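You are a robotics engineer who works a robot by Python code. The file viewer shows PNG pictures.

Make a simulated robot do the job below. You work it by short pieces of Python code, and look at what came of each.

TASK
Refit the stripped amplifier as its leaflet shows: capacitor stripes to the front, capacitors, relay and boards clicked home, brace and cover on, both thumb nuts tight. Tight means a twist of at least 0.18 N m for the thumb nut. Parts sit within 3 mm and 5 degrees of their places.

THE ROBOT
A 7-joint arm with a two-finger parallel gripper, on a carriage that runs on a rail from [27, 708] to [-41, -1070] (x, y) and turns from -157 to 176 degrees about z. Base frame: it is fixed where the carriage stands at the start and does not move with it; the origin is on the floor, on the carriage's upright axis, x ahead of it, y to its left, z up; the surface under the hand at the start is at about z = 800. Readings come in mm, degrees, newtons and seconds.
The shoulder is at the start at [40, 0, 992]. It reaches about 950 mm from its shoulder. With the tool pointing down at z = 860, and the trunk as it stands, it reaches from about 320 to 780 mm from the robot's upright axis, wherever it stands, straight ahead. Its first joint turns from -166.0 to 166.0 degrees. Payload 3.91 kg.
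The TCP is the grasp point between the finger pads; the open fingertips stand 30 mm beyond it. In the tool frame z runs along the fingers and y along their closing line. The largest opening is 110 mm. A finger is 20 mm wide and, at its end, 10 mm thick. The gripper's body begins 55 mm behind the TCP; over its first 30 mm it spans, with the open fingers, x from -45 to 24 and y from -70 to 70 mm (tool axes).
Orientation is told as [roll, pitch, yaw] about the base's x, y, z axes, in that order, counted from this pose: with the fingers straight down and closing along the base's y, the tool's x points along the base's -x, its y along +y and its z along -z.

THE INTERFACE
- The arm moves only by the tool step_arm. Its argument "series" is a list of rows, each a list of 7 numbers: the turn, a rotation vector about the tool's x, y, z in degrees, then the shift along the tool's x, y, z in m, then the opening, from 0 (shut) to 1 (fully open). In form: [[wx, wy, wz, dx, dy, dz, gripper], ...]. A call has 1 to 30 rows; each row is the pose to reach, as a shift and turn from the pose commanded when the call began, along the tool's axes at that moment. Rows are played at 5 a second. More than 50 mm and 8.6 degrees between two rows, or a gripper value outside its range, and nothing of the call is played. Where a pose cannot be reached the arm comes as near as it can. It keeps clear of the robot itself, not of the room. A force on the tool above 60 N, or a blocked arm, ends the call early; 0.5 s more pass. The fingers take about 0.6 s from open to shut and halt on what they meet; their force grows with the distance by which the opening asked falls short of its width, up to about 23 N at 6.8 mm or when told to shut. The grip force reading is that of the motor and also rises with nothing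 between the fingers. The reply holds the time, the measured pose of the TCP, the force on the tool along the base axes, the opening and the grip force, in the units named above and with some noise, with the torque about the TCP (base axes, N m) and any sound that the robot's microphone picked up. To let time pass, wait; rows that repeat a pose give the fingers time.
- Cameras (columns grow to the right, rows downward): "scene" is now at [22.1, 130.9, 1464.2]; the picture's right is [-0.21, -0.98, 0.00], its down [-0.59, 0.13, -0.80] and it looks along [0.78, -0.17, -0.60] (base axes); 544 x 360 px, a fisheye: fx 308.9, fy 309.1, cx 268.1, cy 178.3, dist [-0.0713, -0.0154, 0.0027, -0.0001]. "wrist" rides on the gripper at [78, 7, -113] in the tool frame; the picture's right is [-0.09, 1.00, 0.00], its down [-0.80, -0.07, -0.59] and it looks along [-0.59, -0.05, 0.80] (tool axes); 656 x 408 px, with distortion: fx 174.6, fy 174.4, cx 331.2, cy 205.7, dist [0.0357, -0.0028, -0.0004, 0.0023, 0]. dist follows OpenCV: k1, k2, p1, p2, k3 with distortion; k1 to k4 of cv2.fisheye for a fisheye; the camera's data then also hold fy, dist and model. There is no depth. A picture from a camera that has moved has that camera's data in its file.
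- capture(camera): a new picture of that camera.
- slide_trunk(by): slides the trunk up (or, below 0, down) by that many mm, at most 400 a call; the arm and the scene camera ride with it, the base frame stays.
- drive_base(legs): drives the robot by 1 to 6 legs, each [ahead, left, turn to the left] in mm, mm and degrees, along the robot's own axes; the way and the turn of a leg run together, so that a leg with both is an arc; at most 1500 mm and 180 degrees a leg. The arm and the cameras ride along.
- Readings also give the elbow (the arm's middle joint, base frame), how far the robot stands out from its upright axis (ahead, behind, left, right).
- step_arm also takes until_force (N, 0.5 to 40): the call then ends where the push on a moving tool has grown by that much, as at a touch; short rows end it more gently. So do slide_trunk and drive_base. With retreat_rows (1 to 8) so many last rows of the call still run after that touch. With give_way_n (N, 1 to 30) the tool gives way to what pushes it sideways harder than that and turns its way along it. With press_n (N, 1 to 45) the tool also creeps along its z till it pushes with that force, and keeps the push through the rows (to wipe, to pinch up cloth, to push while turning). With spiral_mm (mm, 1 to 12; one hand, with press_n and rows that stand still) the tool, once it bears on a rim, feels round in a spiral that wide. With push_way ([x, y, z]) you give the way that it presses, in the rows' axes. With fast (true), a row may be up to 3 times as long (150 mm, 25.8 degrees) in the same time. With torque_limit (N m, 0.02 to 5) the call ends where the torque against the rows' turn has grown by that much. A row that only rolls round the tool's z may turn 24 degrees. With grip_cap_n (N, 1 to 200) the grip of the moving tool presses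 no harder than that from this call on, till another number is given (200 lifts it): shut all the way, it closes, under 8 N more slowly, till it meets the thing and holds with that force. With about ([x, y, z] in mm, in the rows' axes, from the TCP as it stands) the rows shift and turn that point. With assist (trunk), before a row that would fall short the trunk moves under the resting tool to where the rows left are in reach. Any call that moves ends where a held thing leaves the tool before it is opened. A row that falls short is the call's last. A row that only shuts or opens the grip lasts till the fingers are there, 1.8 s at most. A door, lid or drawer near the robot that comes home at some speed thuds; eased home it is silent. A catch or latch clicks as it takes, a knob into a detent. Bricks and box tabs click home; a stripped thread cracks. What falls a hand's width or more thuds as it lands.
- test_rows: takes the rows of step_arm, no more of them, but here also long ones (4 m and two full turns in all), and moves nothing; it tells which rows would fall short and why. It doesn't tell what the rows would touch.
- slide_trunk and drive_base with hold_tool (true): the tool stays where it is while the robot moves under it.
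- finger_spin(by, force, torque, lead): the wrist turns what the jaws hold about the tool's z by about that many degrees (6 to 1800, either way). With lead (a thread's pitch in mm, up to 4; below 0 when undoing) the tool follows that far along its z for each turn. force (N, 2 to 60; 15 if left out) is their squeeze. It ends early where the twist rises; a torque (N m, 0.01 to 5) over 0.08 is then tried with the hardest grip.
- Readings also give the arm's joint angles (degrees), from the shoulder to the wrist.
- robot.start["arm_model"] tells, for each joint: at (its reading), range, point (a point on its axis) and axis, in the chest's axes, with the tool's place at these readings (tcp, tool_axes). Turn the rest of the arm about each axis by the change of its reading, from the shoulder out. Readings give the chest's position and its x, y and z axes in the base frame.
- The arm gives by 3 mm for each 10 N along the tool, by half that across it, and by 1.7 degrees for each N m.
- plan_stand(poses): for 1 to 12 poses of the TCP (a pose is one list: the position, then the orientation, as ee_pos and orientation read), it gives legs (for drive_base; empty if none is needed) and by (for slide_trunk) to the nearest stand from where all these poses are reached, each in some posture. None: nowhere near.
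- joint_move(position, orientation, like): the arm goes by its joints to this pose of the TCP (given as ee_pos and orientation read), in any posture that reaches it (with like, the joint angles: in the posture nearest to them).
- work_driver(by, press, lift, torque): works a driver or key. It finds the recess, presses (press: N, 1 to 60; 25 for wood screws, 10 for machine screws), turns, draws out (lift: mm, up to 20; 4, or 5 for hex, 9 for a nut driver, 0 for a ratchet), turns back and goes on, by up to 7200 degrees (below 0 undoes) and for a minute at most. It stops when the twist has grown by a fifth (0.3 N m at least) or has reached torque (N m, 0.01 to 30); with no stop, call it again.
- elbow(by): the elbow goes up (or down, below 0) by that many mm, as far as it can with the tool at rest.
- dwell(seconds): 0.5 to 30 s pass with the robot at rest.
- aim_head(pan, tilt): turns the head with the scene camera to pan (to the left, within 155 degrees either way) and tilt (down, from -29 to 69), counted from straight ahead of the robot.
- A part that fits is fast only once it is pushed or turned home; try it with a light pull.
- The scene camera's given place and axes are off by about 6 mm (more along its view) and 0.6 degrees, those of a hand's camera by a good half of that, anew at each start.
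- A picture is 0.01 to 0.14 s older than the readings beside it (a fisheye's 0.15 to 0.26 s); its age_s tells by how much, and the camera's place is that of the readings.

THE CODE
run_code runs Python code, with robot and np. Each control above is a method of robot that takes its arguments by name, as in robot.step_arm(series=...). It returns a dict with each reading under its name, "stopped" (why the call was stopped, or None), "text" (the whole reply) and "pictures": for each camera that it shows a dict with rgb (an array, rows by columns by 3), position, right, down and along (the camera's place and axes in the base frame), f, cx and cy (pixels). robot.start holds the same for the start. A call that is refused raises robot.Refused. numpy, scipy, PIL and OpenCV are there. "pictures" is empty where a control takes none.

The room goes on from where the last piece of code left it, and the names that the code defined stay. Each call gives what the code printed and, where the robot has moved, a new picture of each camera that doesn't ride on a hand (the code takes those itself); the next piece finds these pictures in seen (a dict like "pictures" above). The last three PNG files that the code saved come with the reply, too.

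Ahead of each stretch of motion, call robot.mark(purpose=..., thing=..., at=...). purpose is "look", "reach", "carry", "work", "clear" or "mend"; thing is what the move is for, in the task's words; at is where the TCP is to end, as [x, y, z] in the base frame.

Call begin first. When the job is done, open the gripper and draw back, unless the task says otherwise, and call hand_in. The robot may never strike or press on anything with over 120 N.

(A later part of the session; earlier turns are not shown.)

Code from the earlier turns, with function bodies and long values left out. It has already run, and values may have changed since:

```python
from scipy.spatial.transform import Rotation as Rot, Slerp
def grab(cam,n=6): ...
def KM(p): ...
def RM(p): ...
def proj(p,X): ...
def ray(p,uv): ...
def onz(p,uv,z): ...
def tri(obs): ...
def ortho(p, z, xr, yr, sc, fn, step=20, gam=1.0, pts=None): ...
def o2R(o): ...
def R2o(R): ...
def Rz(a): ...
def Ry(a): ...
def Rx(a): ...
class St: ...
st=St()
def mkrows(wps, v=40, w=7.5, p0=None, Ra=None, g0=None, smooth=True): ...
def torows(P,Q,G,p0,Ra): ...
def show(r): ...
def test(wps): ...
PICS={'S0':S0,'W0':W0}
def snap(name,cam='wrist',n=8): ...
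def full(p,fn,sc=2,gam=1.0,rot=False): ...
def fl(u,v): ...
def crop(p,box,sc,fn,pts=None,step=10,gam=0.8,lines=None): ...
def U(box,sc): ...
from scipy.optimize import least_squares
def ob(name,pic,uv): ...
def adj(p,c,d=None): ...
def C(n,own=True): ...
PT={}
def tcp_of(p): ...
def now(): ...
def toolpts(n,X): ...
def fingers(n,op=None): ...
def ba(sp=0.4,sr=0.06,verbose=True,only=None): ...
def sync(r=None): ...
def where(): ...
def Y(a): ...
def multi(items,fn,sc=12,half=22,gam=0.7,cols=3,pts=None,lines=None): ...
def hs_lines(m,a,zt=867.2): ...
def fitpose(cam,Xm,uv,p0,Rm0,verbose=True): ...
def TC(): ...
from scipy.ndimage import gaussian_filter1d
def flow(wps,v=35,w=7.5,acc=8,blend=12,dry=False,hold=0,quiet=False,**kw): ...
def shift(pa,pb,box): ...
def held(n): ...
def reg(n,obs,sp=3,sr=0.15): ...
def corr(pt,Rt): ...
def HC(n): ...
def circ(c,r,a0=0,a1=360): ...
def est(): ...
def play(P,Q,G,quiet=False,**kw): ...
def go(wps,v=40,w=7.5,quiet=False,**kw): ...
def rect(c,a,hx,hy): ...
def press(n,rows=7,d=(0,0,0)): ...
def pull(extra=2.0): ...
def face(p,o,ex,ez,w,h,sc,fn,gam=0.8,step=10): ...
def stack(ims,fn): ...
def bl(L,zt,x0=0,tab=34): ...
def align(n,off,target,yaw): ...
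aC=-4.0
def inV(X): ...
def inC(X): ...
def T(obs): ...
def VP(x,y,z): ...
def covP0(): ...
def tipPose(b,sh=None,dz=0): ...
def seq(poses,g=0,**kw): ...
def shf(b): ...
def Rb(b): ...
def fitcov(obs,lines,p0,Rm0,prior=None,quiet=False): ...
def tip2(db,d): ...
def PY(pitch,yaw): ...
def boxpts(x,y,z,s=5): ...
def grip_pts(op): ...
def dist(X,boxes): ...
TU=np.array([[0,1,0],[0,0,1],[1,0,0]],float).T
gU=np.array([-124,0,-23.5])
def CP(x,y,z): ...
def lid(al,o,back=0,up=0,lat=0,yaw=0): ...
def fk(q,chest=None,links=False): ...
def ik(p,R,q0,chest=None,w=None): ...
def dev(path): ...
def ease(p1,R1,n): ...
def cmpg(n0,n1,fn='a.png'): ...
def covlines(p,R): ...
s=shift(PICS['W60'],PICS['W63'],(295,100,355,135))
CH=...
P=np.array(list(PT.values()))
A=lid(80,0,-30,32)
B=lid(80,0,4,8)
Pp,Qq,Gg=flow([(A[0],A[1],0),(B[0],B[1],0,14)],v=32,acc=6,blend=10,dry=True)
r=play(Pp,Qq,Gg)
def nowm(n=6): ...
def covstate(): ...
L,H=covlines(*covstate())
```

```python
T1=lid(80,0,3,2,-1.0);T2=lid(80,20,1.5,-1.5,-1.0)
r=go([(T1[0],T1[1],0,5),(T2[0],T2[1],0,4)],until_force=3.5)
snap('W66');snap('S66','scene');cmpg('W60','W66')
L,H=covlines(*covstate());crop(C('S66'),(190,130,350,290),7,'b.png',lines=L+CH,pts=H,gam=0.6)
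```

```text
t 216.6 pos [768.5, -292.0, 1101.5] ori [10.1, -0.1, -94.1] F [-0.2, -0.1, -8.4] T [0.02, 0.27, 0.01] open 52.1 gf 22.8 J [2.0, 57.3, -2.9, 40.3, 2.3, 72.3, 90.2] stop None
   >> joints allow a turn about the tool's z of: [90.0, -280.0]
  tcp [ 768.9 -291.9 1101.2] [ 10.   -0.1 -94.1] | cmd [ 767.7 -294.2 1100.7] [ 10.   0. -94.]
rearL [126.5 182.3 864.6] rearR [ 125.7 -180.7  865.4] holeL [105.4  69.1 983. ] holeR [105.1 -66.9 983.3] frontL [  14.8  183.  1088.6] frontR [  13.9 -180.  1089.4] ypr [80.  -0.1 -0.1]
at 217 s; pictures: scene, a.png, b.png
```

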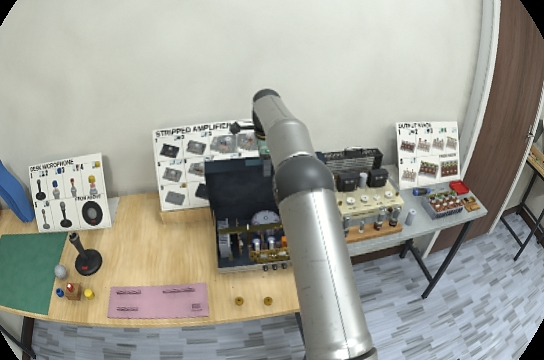

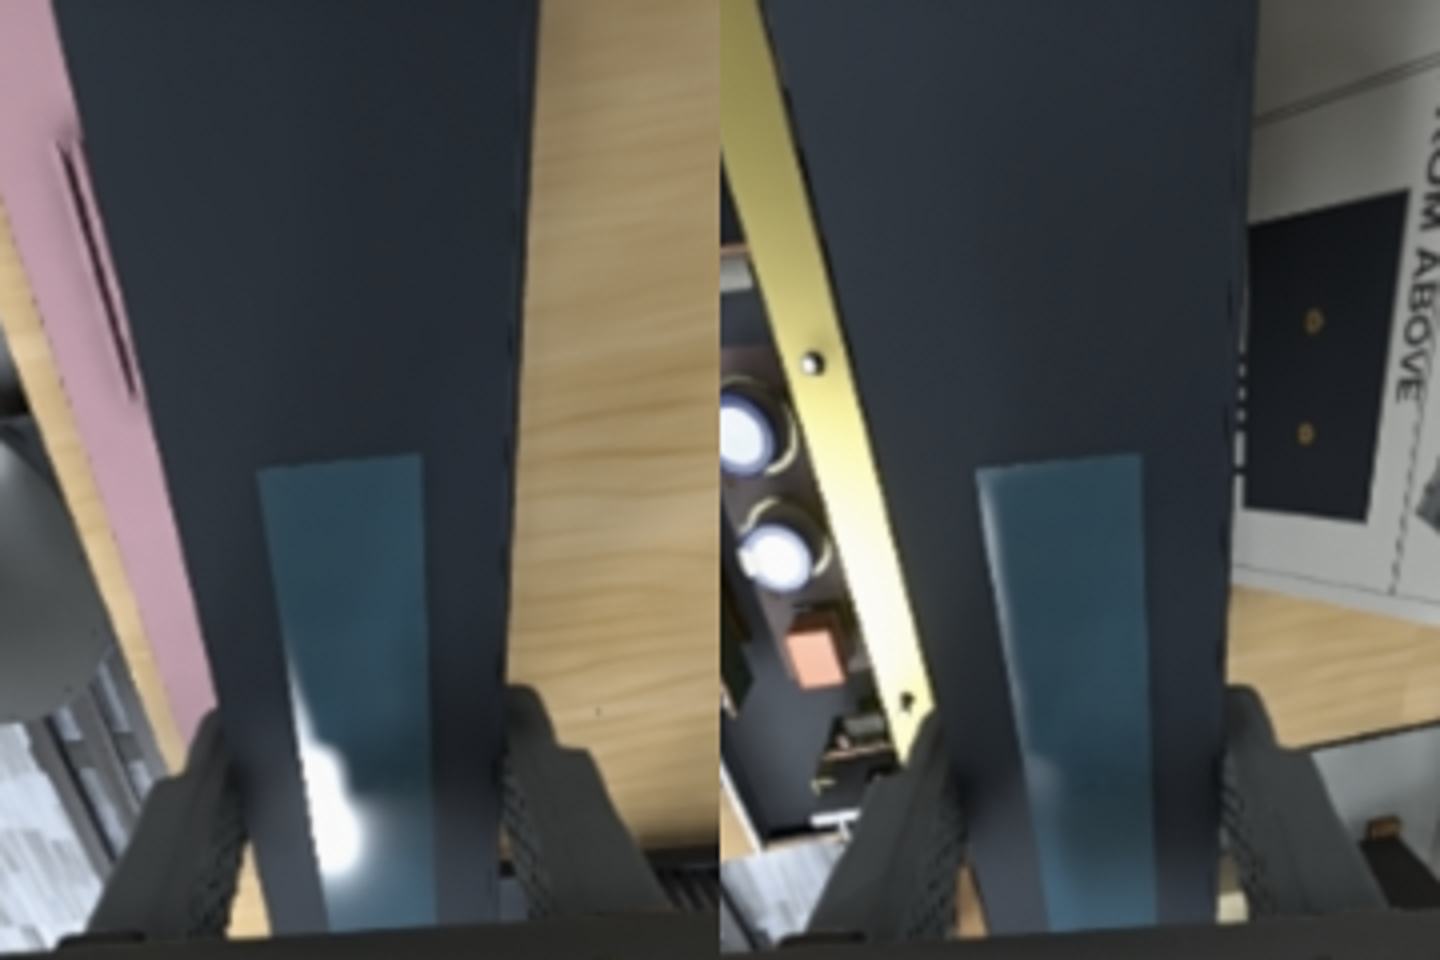

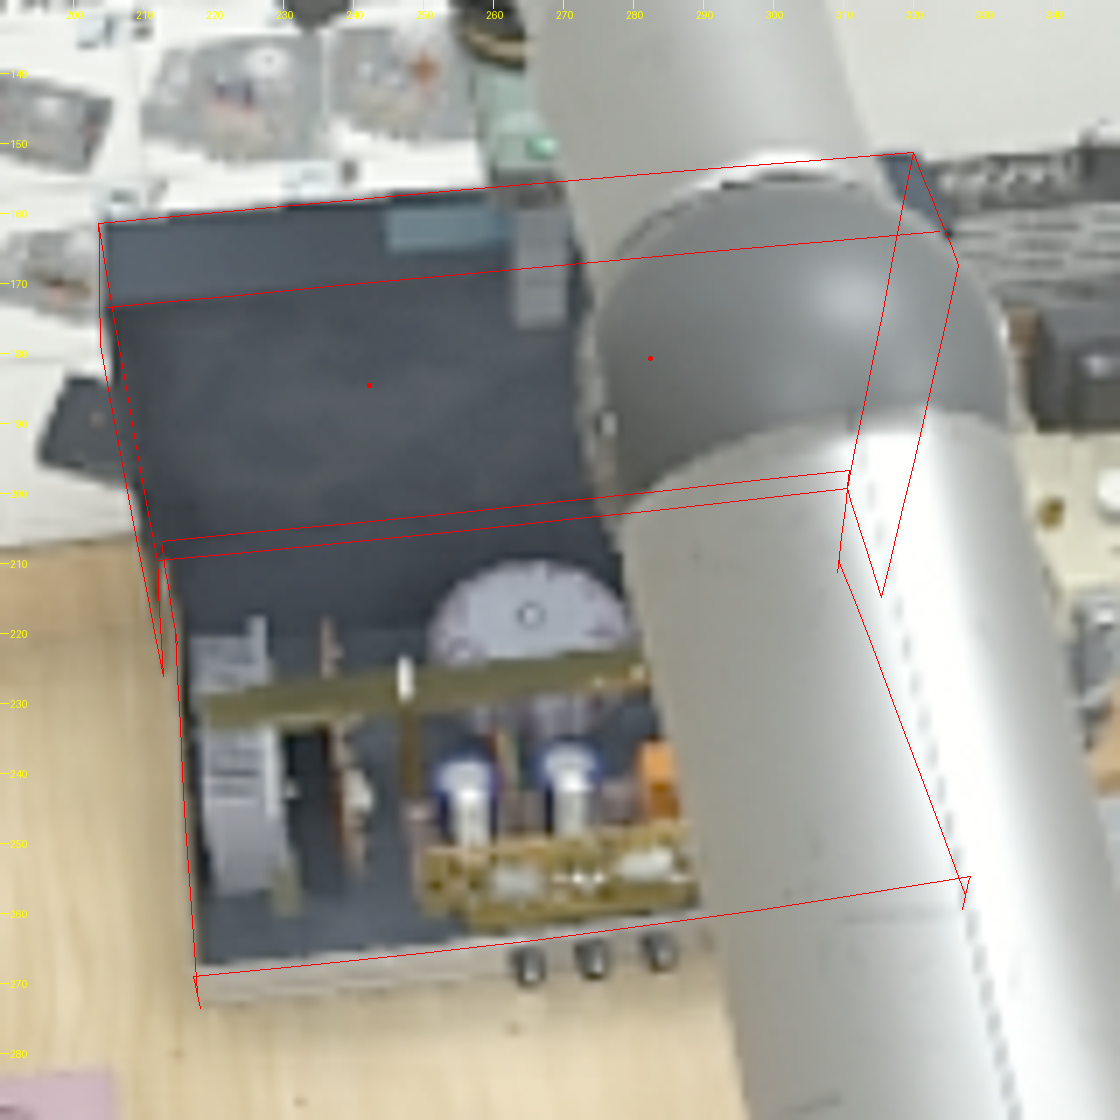

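```python
als=[79,76.5,73,69,65,61,57,53,49,45,42,40]
L=[lid(a,np.interp(a,[40,80],[15,21]),np.interp(a,[40,70,80],[0,0,1.5]),np.interp(a,[40,80],[0.5,0]),-1.0) for a in als]
r=seq(L)
snap('W67');snap('S67','scene');cmpg('W60','W67')
L,H=covlines(*covstate());crop(C('S67'),(190,130,350,290),7,'b.png',lines=L+CH,pts=H,gam=0.6);full(PICS['W67'],'c.png',2,gam=0.7)
```

```text
t 219.5 pos [641.8, -283.2, 1016.3] ori [51.4, 0.0, -94.0] F [3.7, -1.0, -5.4] T [-0.13, -0.42, 0.09] open 52.1 gf 22.2 J [1.6, 32.9, -1.0, 117.2, 2.7, -21.6, 88.9] stop None
   >> joints allow a turn about the tool's z of: [210.0, -360.0]
  tcp [ 640.8 -283.1 1015.6] [ 51.5   0.  -94.1] | cmd [ 638.  -285.2 1015.4] [ 50.   0. -94.]
rearL [137.8 182.6 882.1] rearR [ 137.4 -180.4  881.8] holeL [ 43.8  69.2 956.8] holeR [ 43.7 -66.8 956.7] frontL [-94.2 182.8 976. ] frontR [ -94.6 -180.2  975.7] ypr [38.5  0.  -0.1]
at 219 s; pictures: scene, a.png, b.png, c.png
```

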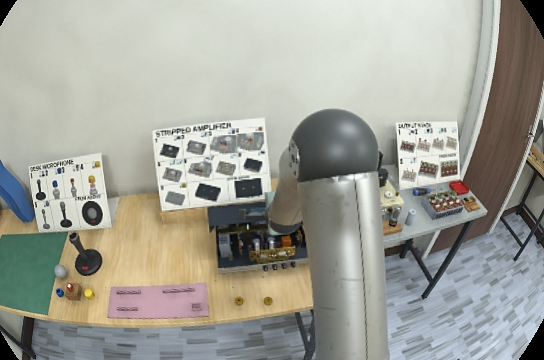

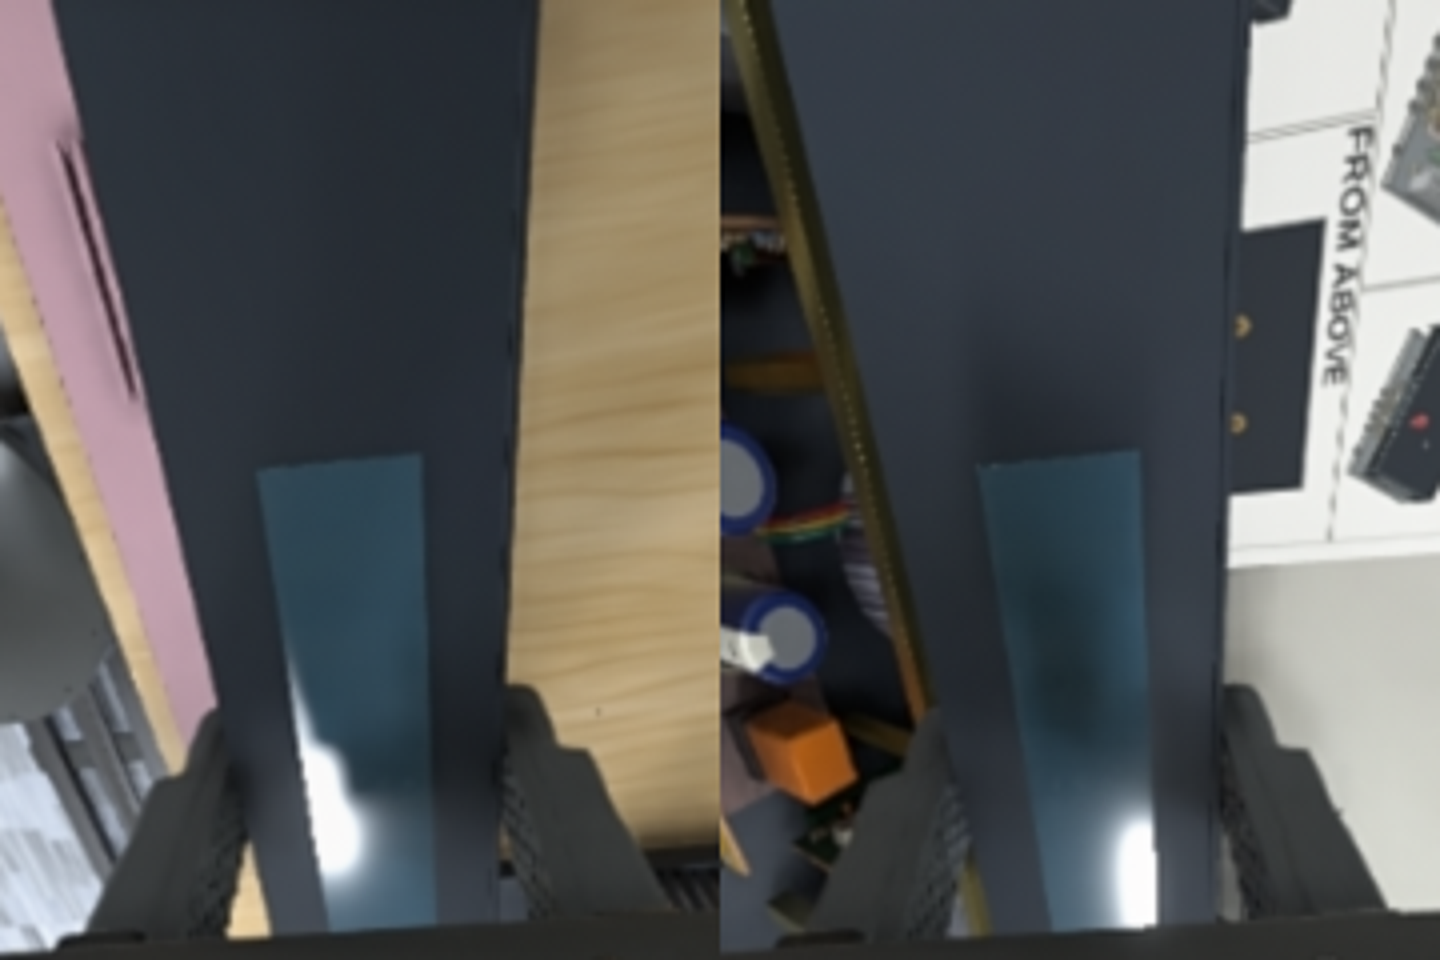

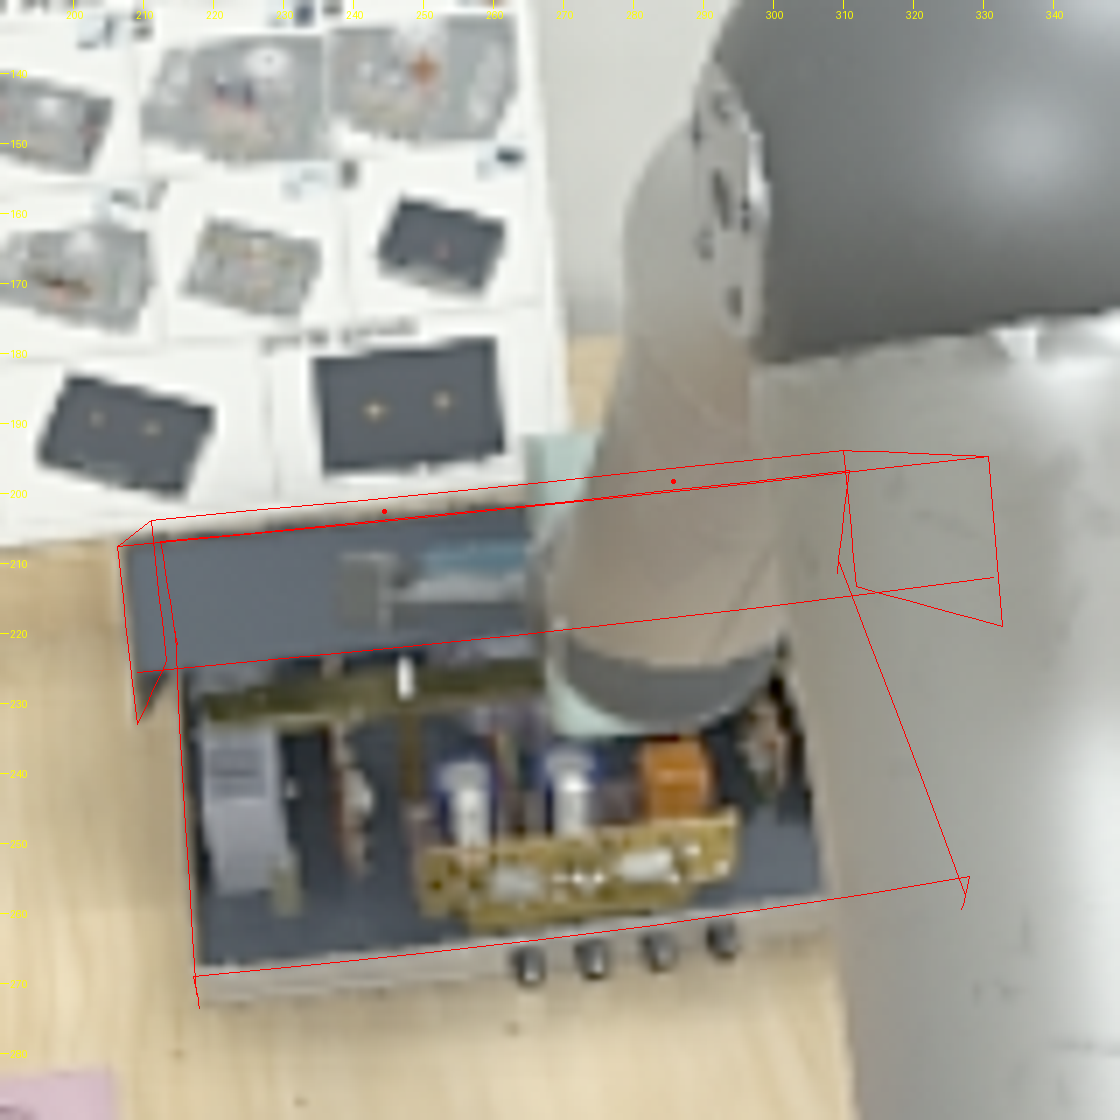

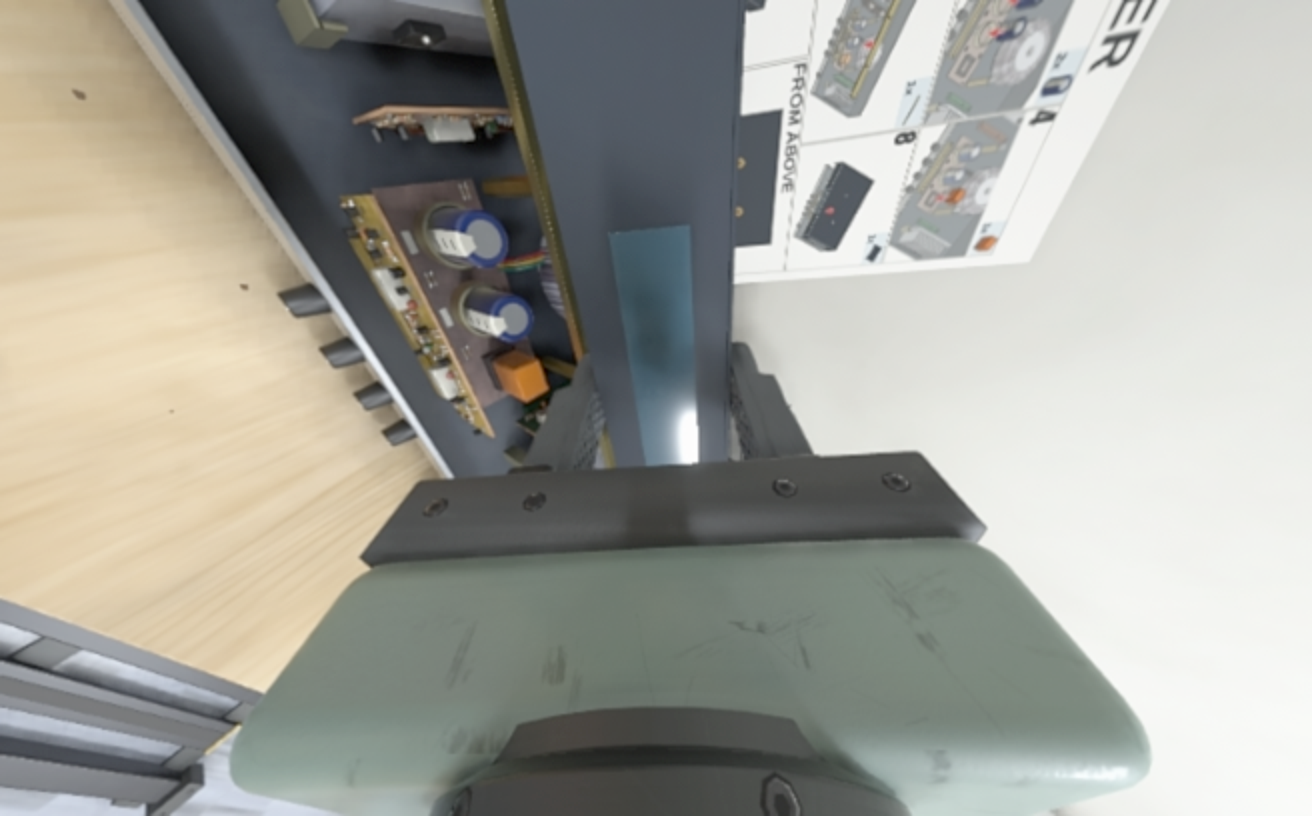

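```python
from scipy.ndimage import map_coordinates,gaussian_filter
def toolcam(n):
    t=TC();q=dict(PICS[n]);q['position']=t['position'];q['right'],q['down'],q['along']=RM(t).T;return q
def edgepts(c,A,B,n=30,w=3.0):
    im=c['rgb'].astype(float);X=np.linspace(A,B,n);uv=proj(c,X);t=np.gradient(uv,axis=0);t/=np.linalg.norm(t,axis=1)[:,None];nr=np.c_[-t[:,1],t[:,0]];out=[];s=np.arange(-w,w+.01,0.1)
    for u,nn,tt in zip(uv,nr,t):
        pr=np.mean([[map_coordinates(im[:,:,k],[u[1]+s*nn[1]+j*tt[1],u[0]+s*nn[0]+j*tt[0]],order=1,mode='nearest') for k in range(3)] for j in(-1,0,1)],0)
        g=np.linalg.norm(gaussian_filter1d(pr,5,axis=1,order=1,mode='nearest'),axis=0);i=g.argmax()
        if 2<i<len(s)-3 and g[i]>0.4: out.append(u+s[i]*nn)
    return np.array(out)
EDG=[([-15,-26,4],[98,-26,4]),([20,26,4],[98,26,4]),([-20,-12.2,4],[58,-12.2,4]),([10,12.2,4],[58,12.2,4]),([60.7,-9,4],[60.7,9,4])]
def fitwall(n,rx=0,quiet=False):
    c=toolcam(n);L=[(np.array(A,float),np.array(B,float),ray(c,edgepts(c,A,B))) for A,B in EDG]
    def f(x):
        R=Rot.from_rotvec(np.radians(x[:3])).as_matrix();o=[]
        for A,B,d in L:
            nn=np.cross(R@A+x[3:]-c['position'],R@B+x[3:]-c['position']);o.append(d@nn/np.linalg.norm(nn)*174)
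        return np.concatenate(o)
    s=least_squares(f,np.zeros(6),loss='soft_l1',f_scale=0.2);print(n,np.round(s.x,2).tolist(),np.abs(s.fun).mean().round(2),np.round(np.sqrt(np.diag(np.linalg.pinv(s.jac.T@s.jac)))*0.2,2).tolist());return s.x
for n in ['W60','W61','W62','W64','W65','W66','W67']: fitwall(n)
c=C('W67');bk=multi([(c,PT[k]) for k in ['spot1','spot2','spot3','spot4','pcbFL','pcbBL','pcbFR']],'a.png',sc=10,half=18,cols=4,pts=np.array([PT[k] for k in ['spot1','spot2','spot3','spot4','pcbFL','pcbBL','pcbFR']]),lines=CH)
crop(C('S67'),(198,195,258,240),18,'b.png',gam=0.6,lines=covlines(*nowm())[0])
```

```text
W60 [-0.23, -0.06, 0.24, -0.86, -0.11, -0.33] 0.21 [0.51, 0.23, 0.05, 0.04, 0.06, 0.25]
W61 [0.1, -0.11, 0.18, -0.85, -0.07, -0.24] 0.2 [0.5, 0.22, 0.05, 0.04, 0.06, 0.24]
W62 [0.83, -0.01, 0.1, -0.88, 0.09, 0.08] 0.12 [0.46, 0.19, 0.04, 0.03, 0.05, 0.22]
W64 [0.73, -0.12, 0.1, -0.86, 0.09, -0.01] 0.13 [0.46, 0.19, 0.04, 0.03, 0.05, 0.22]
W65 [0.2, -0.22, 0.15, -0.78, -0.04, -0.39] 0.19 [0.52, 0.21, 0.05, 0.04, 0.06, 0.24]
W66 [4.1, 1.39, 0.06, -0.59, 0.36, -0.5] 0.24 [0.54, 0.23, 0.05, 0.03, 0.06, 0.23]
W67 [5.26, -0.29, 0.07, -0.72, 0.53, 1.52] 0.29 [0.53, 0.23, 0.05, 0.04, 0.07, 0.24]
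at 219 s; pictures: a.png, b.png
```

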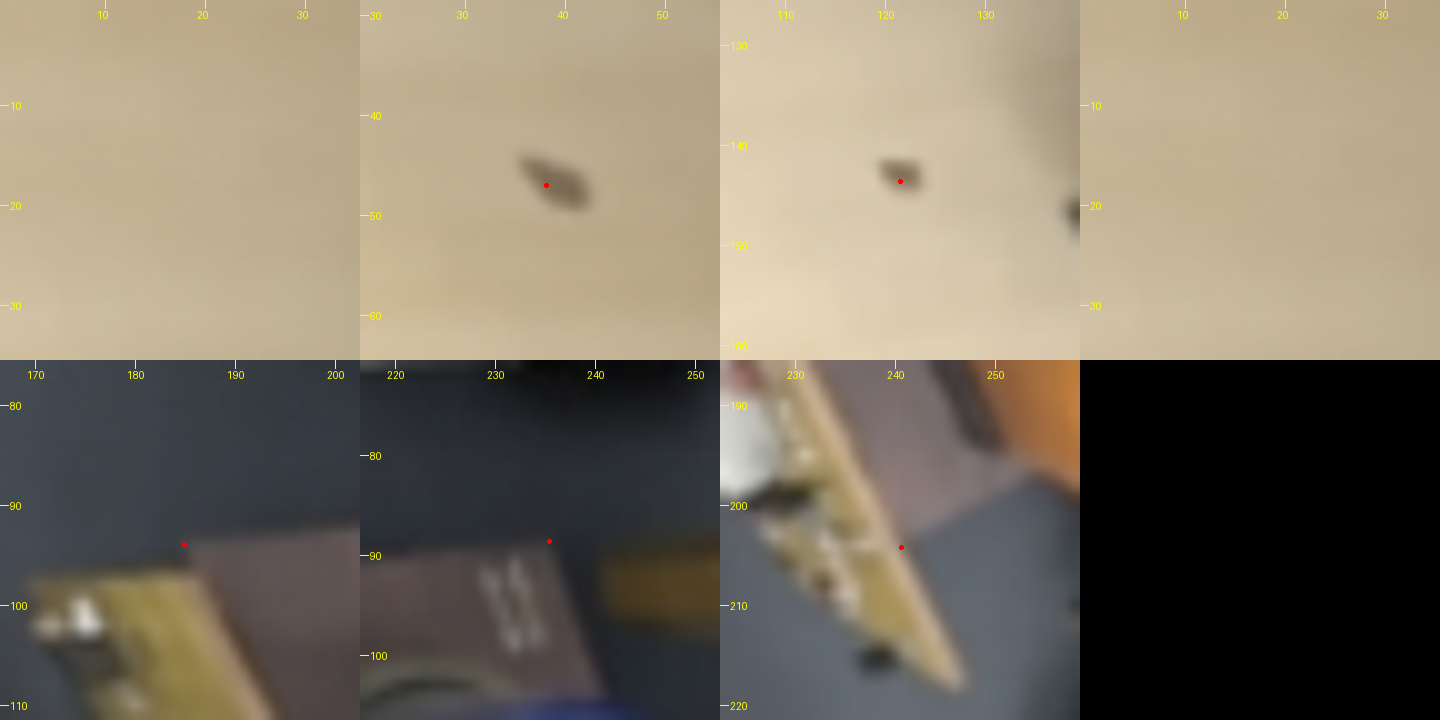

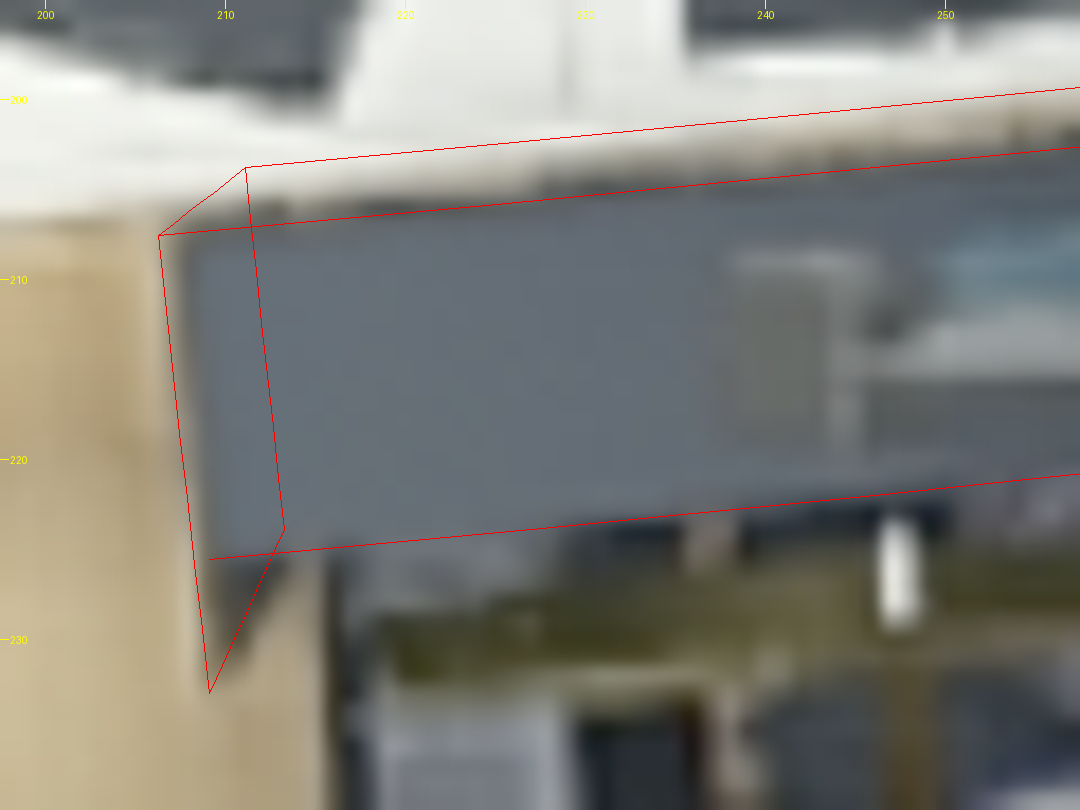

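```python
TU0=TU.copy();gU0=gU.copy()
gU=np.array([-125.7,0.6,-23.5]);TU=Ry(-2.1)@TU0
covstate()
def lidc(al,o,up=0,lat=0,yaw=0,da=0.75,off=(1.8,2.0,0.8)):
    p,R=lid(al,o,0,up,lat,yaw);return p-np.array(off),Rz(aC)@Ry(da)@Rz(-aC)@R
print(lidc(40.5,18.5)[0],R2o(lidc(40.5,18.5)[1]),st.p,R2o(st.R))
als=[39.7,38.2,36,33.5,31,28.5,26,23.5,21,18.7,17,16]
r=seq([lidc(a,np.interp(a,[16,40],[11,18])) for a in als])
snap('W68');snap('S68','scene');fitwall('W68')
L,H=covlines(*covstate());crop(C('S68'),(195,180,335,290),8,'b.png',lines=L+CH,pts=H,gam=0.6);full(PICS['W68'],'c.png',2,gam=0.7)
```

```text
rearL [134.1 182.  873.6] rearR [ 133.7 -181.   873.3] holeL [ 42.9  68.6 951.6] holeR [ 42.7 -67.4 951.5] frontL [-94.4 182.2 975.9] frontR [ -94.8 -180.8  975.6] ypr [40.6  0.  -0.1]
[ 638.8 -285.7 1014.6] [ 50.9  -0.  -94. ] [ 638.  -285.2 1015.4] [ 50.   0. -94.]
t 222.4 pos [597.4, -281.3, 930.1] ori [76.2, 0.1, -93.8] F [1.9, 2.0, -5.0] T [0.04, -0.29, 0.07] open 51.9 gf 22.9 J [1.4, 53.2, -1.1, 126.5, 1.4, -76.0, 91.0] stop None
   >> joints allow a turn about the tool's z of: [180.0, -260.0]
  tcp [ 595.9 -281.1  928.4] [ 76.3   0.2 -93.7] | cmd [ 594.9 -282.7  927. ] [ 75.4   0.  -94. ]
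W68 [4.4, 0.53, 0.06, -0.8, 0.38, 2.94] 0.24 [0.51, 0.25, 0.05, 0.03, 0.06, 0.23]
rearL [128.9 182.6 884.5] rearR [ 131.  -180.4  883.5] holeL [ 14.1  68.3 916.9] holeR [ 14.9 -67.7 916.5] frontL [-121.4  181.1  881.6] frontR [-119.3 -181.8  880.6] ypr [15.8  0.2  0.3]
at 222 s; pictures: scene, b.png, c.png
```

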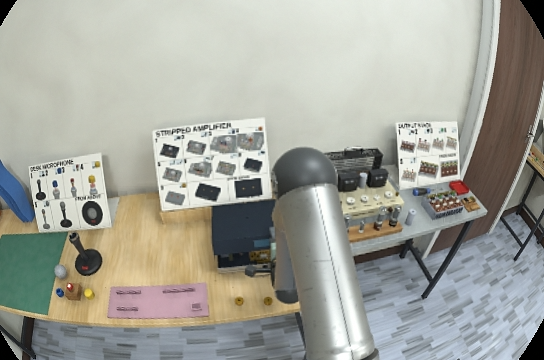

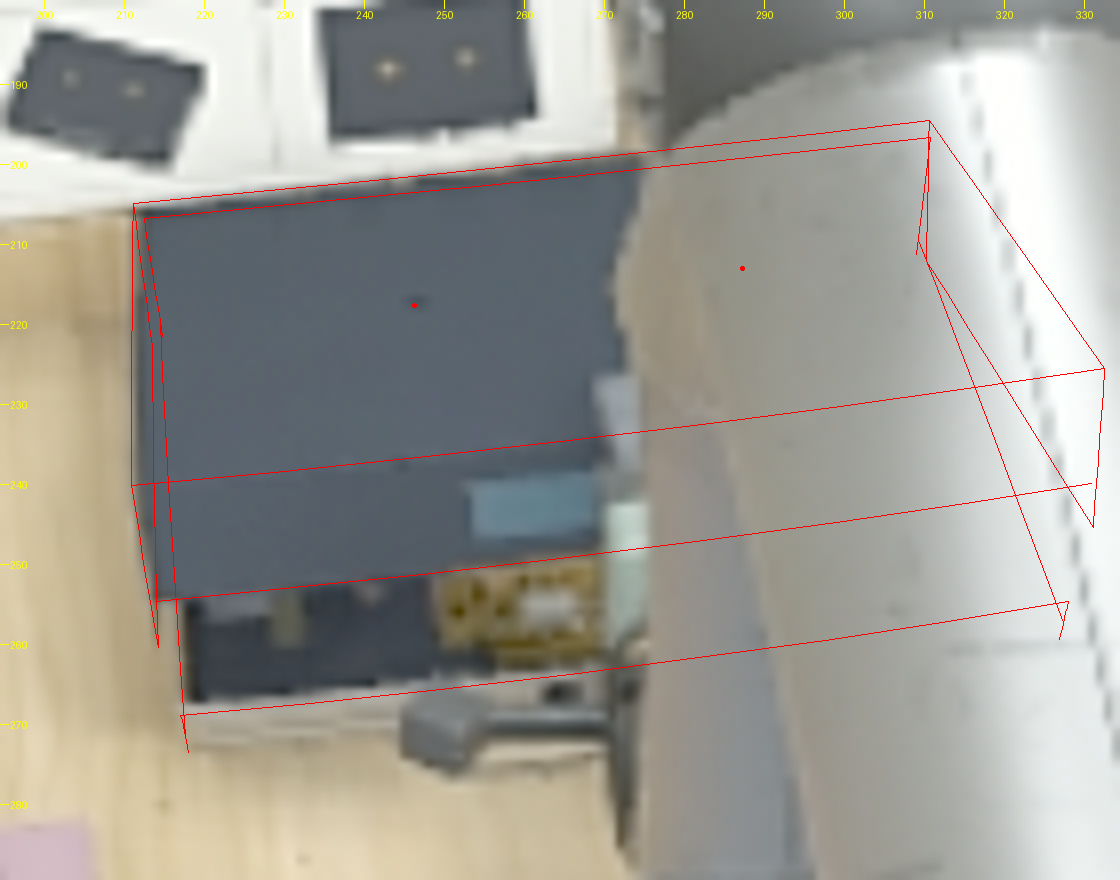

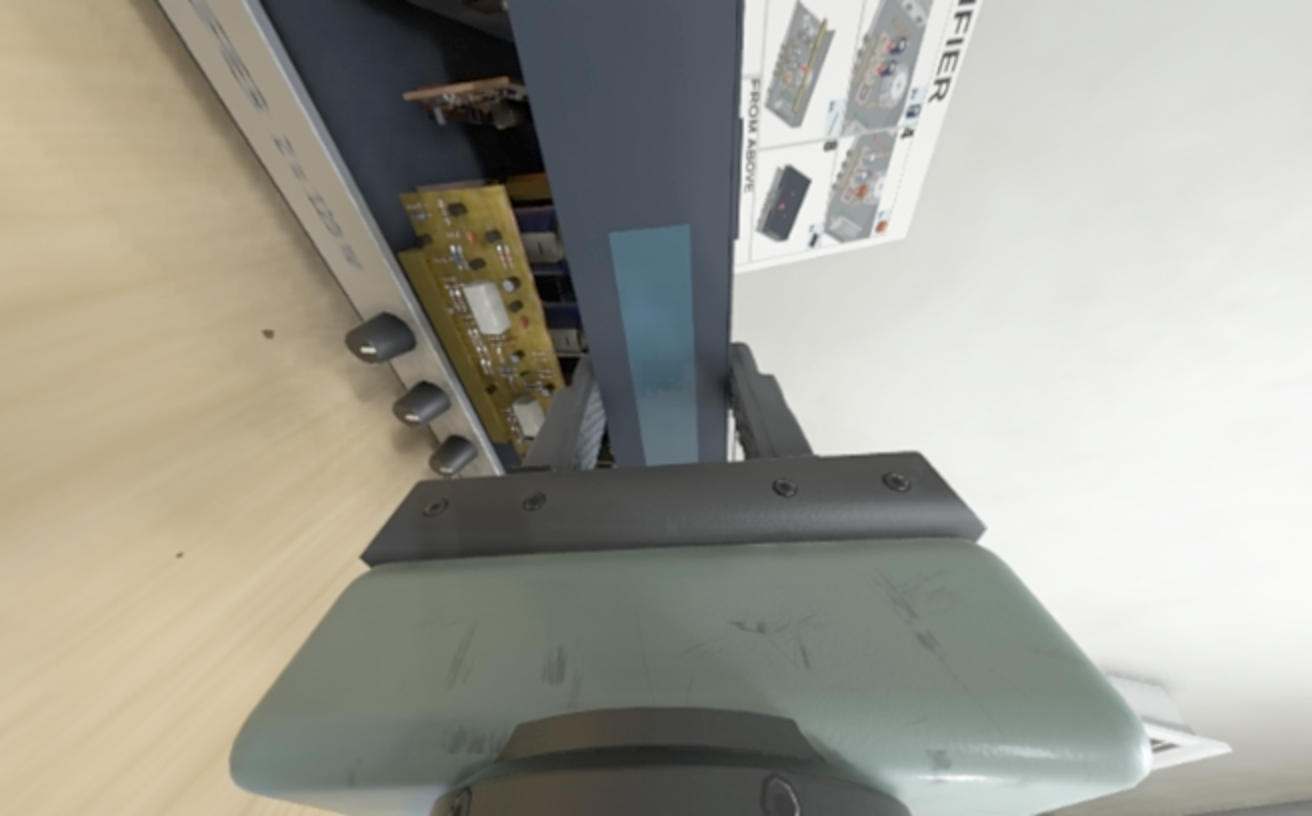

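```python
np.set_printoptions(precision=2)
def cent(p,uv,rx,ry,sign=1):
    im=p['rgb'].astype(float).mean(2)*sign;u,v=int(round(uv[0])),int(round(uv[1]));a=im[v-ry:v+ry+1,u-rx:u+rx+1]
    b=np.median(np.r_[a[:,0],a[:,-1]]);w=np.maximum(a-b-0.15*(a.max()-b),0);yy,xx=np.mgrid[v-ry:v+ry+1,u-rx:u+rx+1]
    return np.array([(w*xx).sum(),(w*yy).sum()])/w.sum()
snap('S68','scene',30)
for n in ['S65','S66','S67','S68']:
    c=C(n);nl=cent(c,proj(c,PT['nutL'])[0],7,7,-1);print(n,'nut',nl,proj(c,PT['nutL'])[0],c['position'])
    if n!='S68':
        uv=cent(c,proj(c,PT['postL']-[0,0,9])[0],3,1);print('  stud',uv,inC(onz(c,uv,895)))
    else:
        uv=cent(c,(246.3,217.2),4,3,-1);print('  hole',uv,inC(onz(c,uv,918.5)))
# window ends in the scene pictures, in the hand frame
for n,wn in [('S61','W61'),('S62','W62'),('S64','W64')]:
    c=C(n);p,R=tcp_of(PICS[wn]);xs=np.arange(-200,200,0.1)
    for yy in (-5,0,5):
        X=p+np.c_[xs,np.full_like(xs,yy),np.full_like(xs,4)]@R.T;uv=proj(c,X);pr=map_coordinates(c['rgb'][:,:,2].astype(float),[uv[:,1],uv[:,0]],order=1);g=np.abs(gaussian_filter1d(pr,12,order=1))
        print(n,yy,[round(xs[m][g[m].argmax()],1) for m in [abs(xs-61)<6,abs(xs+61)<6,abs(xs-184)<6]])
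    for s in(1,-1):
        X=p+R@[68*s,25,124];uv=cent(c,proj(c,X)[0],4,4);d=ray(c,uv)[0];t=((X-c['position'])@R[:,1])/(d@R[:,1]);print('   hole',(c['position']+t*d-p)@R)
c=C('W68');ks=['spot3','pcbFL','keyYel'];bk=multi([(c,PT[k]) for k in ks],'a.png',sc=12,half=18,cols=4,pts=np.array([PT[k] for k in ks]),lines=CH)
```

```text
S65 nut [238.61 300.81] [238.98 299.72] [  10.82 -124.36 1614.43]
  stud [247.35 226.07] [ -1.64  67.93 895.  ]
S66 nut [238.62 300.84] [238.97 299.7 ] [  10.72 -124.36 1614.43]
  stud [247.35 226.07] [ -1.74  67.88 895.  ]
S67 nut [238.63 300.8 ] [238.92 299.72] [  10.62 -124.56 1614.53]
  stud [247.35 226.08] [ -1.68  67.71 895.  ]
S68 nut [238.82 300.92] [238.95 299.65] [  10.22 -124.36 1614.33]
  hole [246.76 217.3 ] [ 15.2   66.84 918.5 ]
S61 -5 [np.float64(60.6), np.float64(-60.4), np.float64(186.8)]
S61 0 [np.float64(60.0), np.float64(-60.4), np.float64(184.4)]
S61 5 [np.float64(59.4), np.float64(-60.5), np.float64(178.5)]
   hole [ 67.72  25.   125.08]
   hole [-68.73  25.   124.68]
S62 -5 [np.float64(60.1), np.float64(-60.3), np.float64(182.8)]
S62 0 [np.float64(60.2), np.float64(-60.2), np.float64(183.6)]
S62 5 [np.float64(60.3), np.float64(-60.4), np.float64(184.1)]
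   hole [ 67.8   25.   123.01]
   hole [-67.97  25.   123.09]
S64 -5 [np.float64(61.5), np.float64(-58.9), np.float64(185.6)]
S64 0 [np.float64(61.5), np.float64(-59.4), np.float64(184.8)]
S64 5 [np.float64(61.5), np.float64(-59.8), np.float64(184.6)]
   hole [ 69.96  25.   123.6 ]
   hole [-65.67  25.   123.73]
at 222 s; pictures: a.png
```

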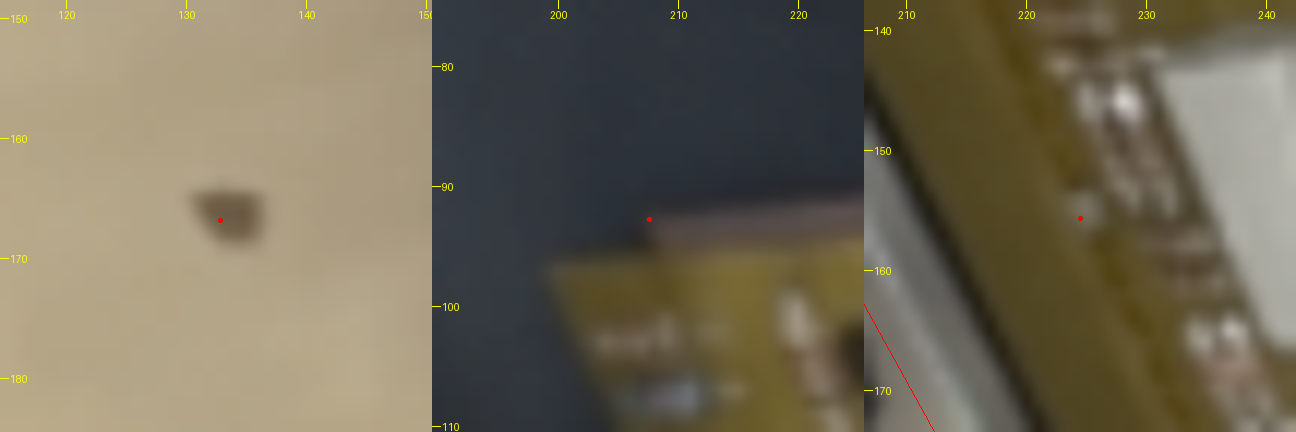

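```python
np.set_printoptions(precision=1)
gU=np.array([-126.5,0.6,-23.5])
kw=dict(lat=-0.3,yaw=-0.2,off=(1.2,2.0,1.2))
L=[lidc(a,o,da=d,**kw) for a,o,d in [(15.2,10,0.6),(13.6,8,0.5),(11.8,6,0.4),(10.2,4.5,0.3),(9.1,3.5,0.2),(8.3,2.7,-0.1),(7.7,2,-0.4),(7.6,1,-0.4),(7.6,0,-0.4),(7.6,-1,-0.4),(7.6,-2,-0.4),(7.6,-3,-0.4),(7.6,-3.5,-0.4)]]
r=seq(L)
snap('W69');snap('S69','scene',20);fitwall('W69')
L,H=covlines(*covstate());crop(C('S69'),(195,180,335,290),8,'b.png',lines=L+CH,gam=0.6);full(PICS['W69'],'c.png',2,gam=0.7)
crop(C('S69'),(235,212,261,234),30,'a.png',pts=np.vstack([H,PT['postL']]))
```

```text
t 225.1 pos [580.6, -278.7, 895.2] ori [84.9, 0.0, -94.1] F [3.3, 0.4, -6.6] T [0.09, 0.29, -0.08] open 51.9 gf 22.4 J [1.3, 63.5, -0.5, 124.3, 2.6, -92.6, 90.8] stop None
   >> joints allow a turn about the tool's z of: [170.0, -240.0]
  tcp [ 579.5 -278.2  895.1] [ 84.9  -0.  -94.2] | cmd [ 576.7 -280.8  894.3] [ 84.9   0.  -94.2]
W69 [4.75, 0.48, 0.06, -0.84, 0.42, 3.27] 0.15 [0.48, 0.21, 0.04, 0.04, 0.06, 0.21]
rearL [118.7 182.  887.4] rearR [ 117.6 -181.   887.5] holeL [ -0.7  68.8 902.5] holeR [ -1.1 -67.2 902.5] frontL [-128.3  182.7  847. ] frontR [-129.4 -180.3  847.1] ypr [ 7.2 -0.  -0.2]
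at 225 s; pictures: scene, b.png, c.png, a.png
```

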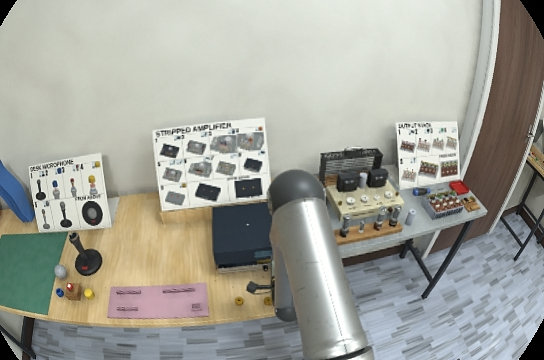

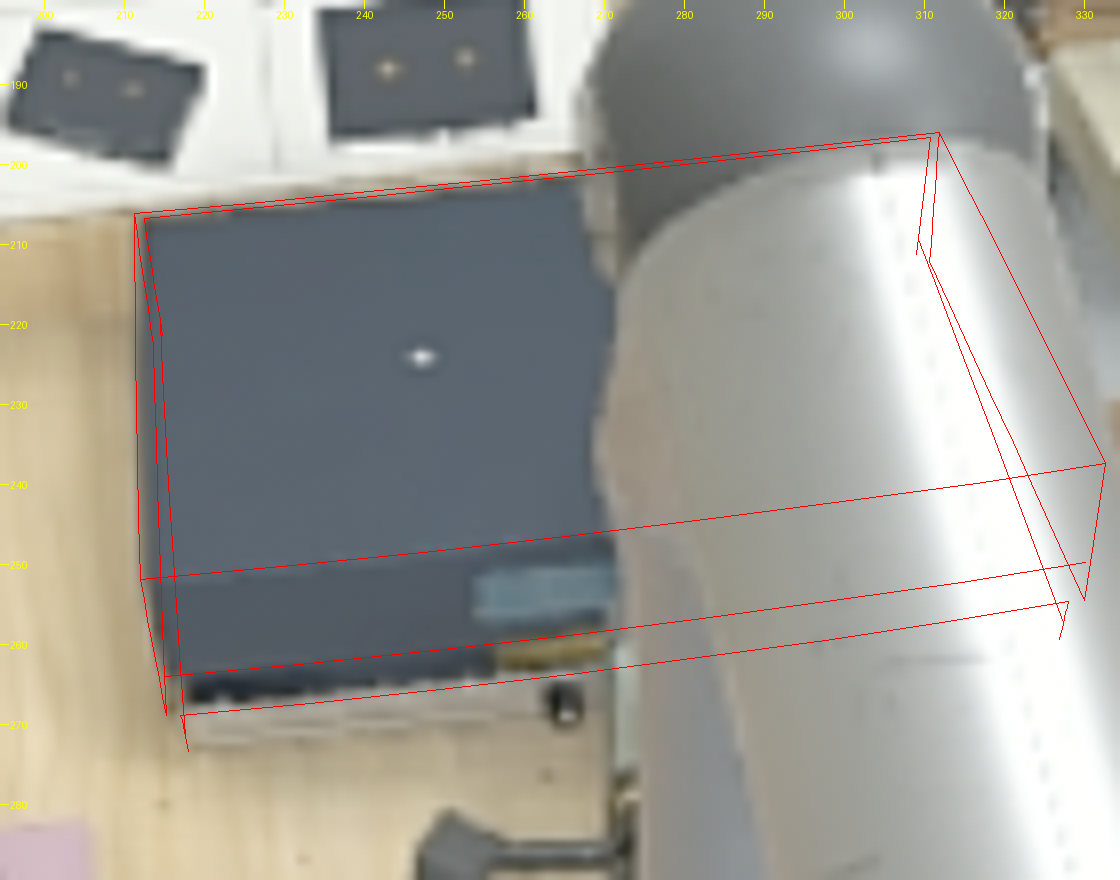

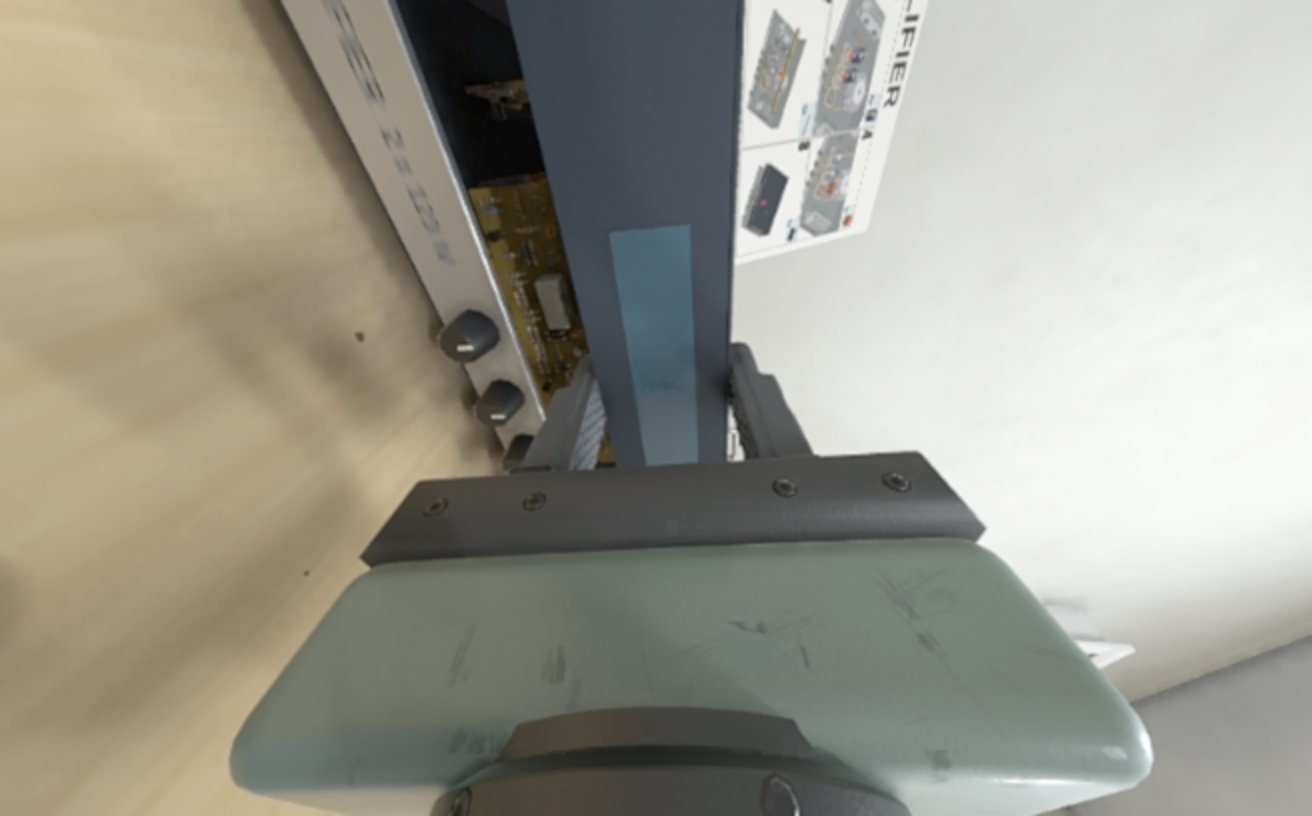

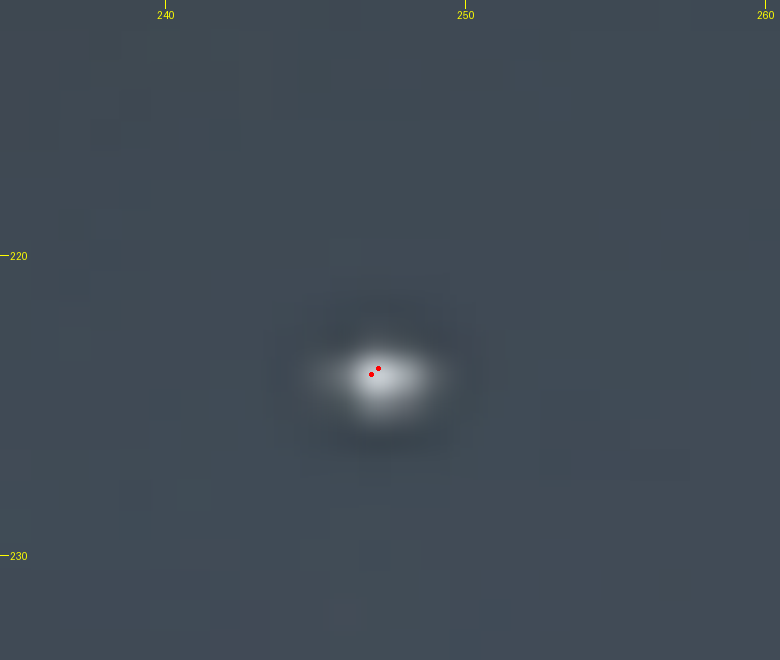

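```python
kw=dict(lat=-0.3,yaw=-0.1,off=(1.2,2.0,1.2))
L=[lidc(a,o,da=d,**kw) for a,o,d in [(7.2,-2.5,-0.2),(6.6,-1.8,0),(6.0,-1.4,0.1),(5.4,-1.2,0.2),(4.8,-1.0,0.2),(4.3,-0.9,0.2)]]
r=seq(L,until_force=5)
snap('W70');snap('S70','scene',20);fitwall('W70')
L,H=covlines(*covstate());crop(C('S70'),(195,180,335,290),8,'b.png',lines=L+CH,gam=0.6)
crop(C('W70'),(200,120,340,250),8,'c.png',gam=0.7,lines=CH+[[CP(-120,100,831.5),CP(-120,-100,831.5)],[CP(-138,100,831.5),CP(-138,-100,831.5)]])
```

```text
t 226.6 pos [579.9, -279.3, 880.9] ori [88.2, 0.1, -94.1] F [1.2, 0.4, -5.4] T [-0.01, -0.06, 0.12] open 51.9 gf 23.5 J [0.7, 67.6, -1.3, 121.6, 2.8, -97.3, 91.6] stop None
   >> joints allow a turn about the tool's z of: [160.0, -250.0]
  tcp [ 580.9 -280.5  881.4] [ 88.2   0.1 -94.1] | cmd [ 579.1 -281.4  879.6] [ 87.6  -0.  -94.1]
W70 [5.1, 0.44, 0.05, -0.84, 0.46, 3.29] 0.15 [0.48, 0.2, 0.04, 0.04, 0.06, 0.21]
rearL [119.9 180.2 888.5] rearR [ 119.4 -182.8  888. ] holeL [  0.   66.8 896.4] holeR [ -0.2 -69.2 896.2] frontL [-124.3  180.6  833.7] frontR [-124.9 -182.4  833.2] ypr [ 3.9  0.1 -0.1]
at 227 s; pictures: scene, b.png, c.png
```

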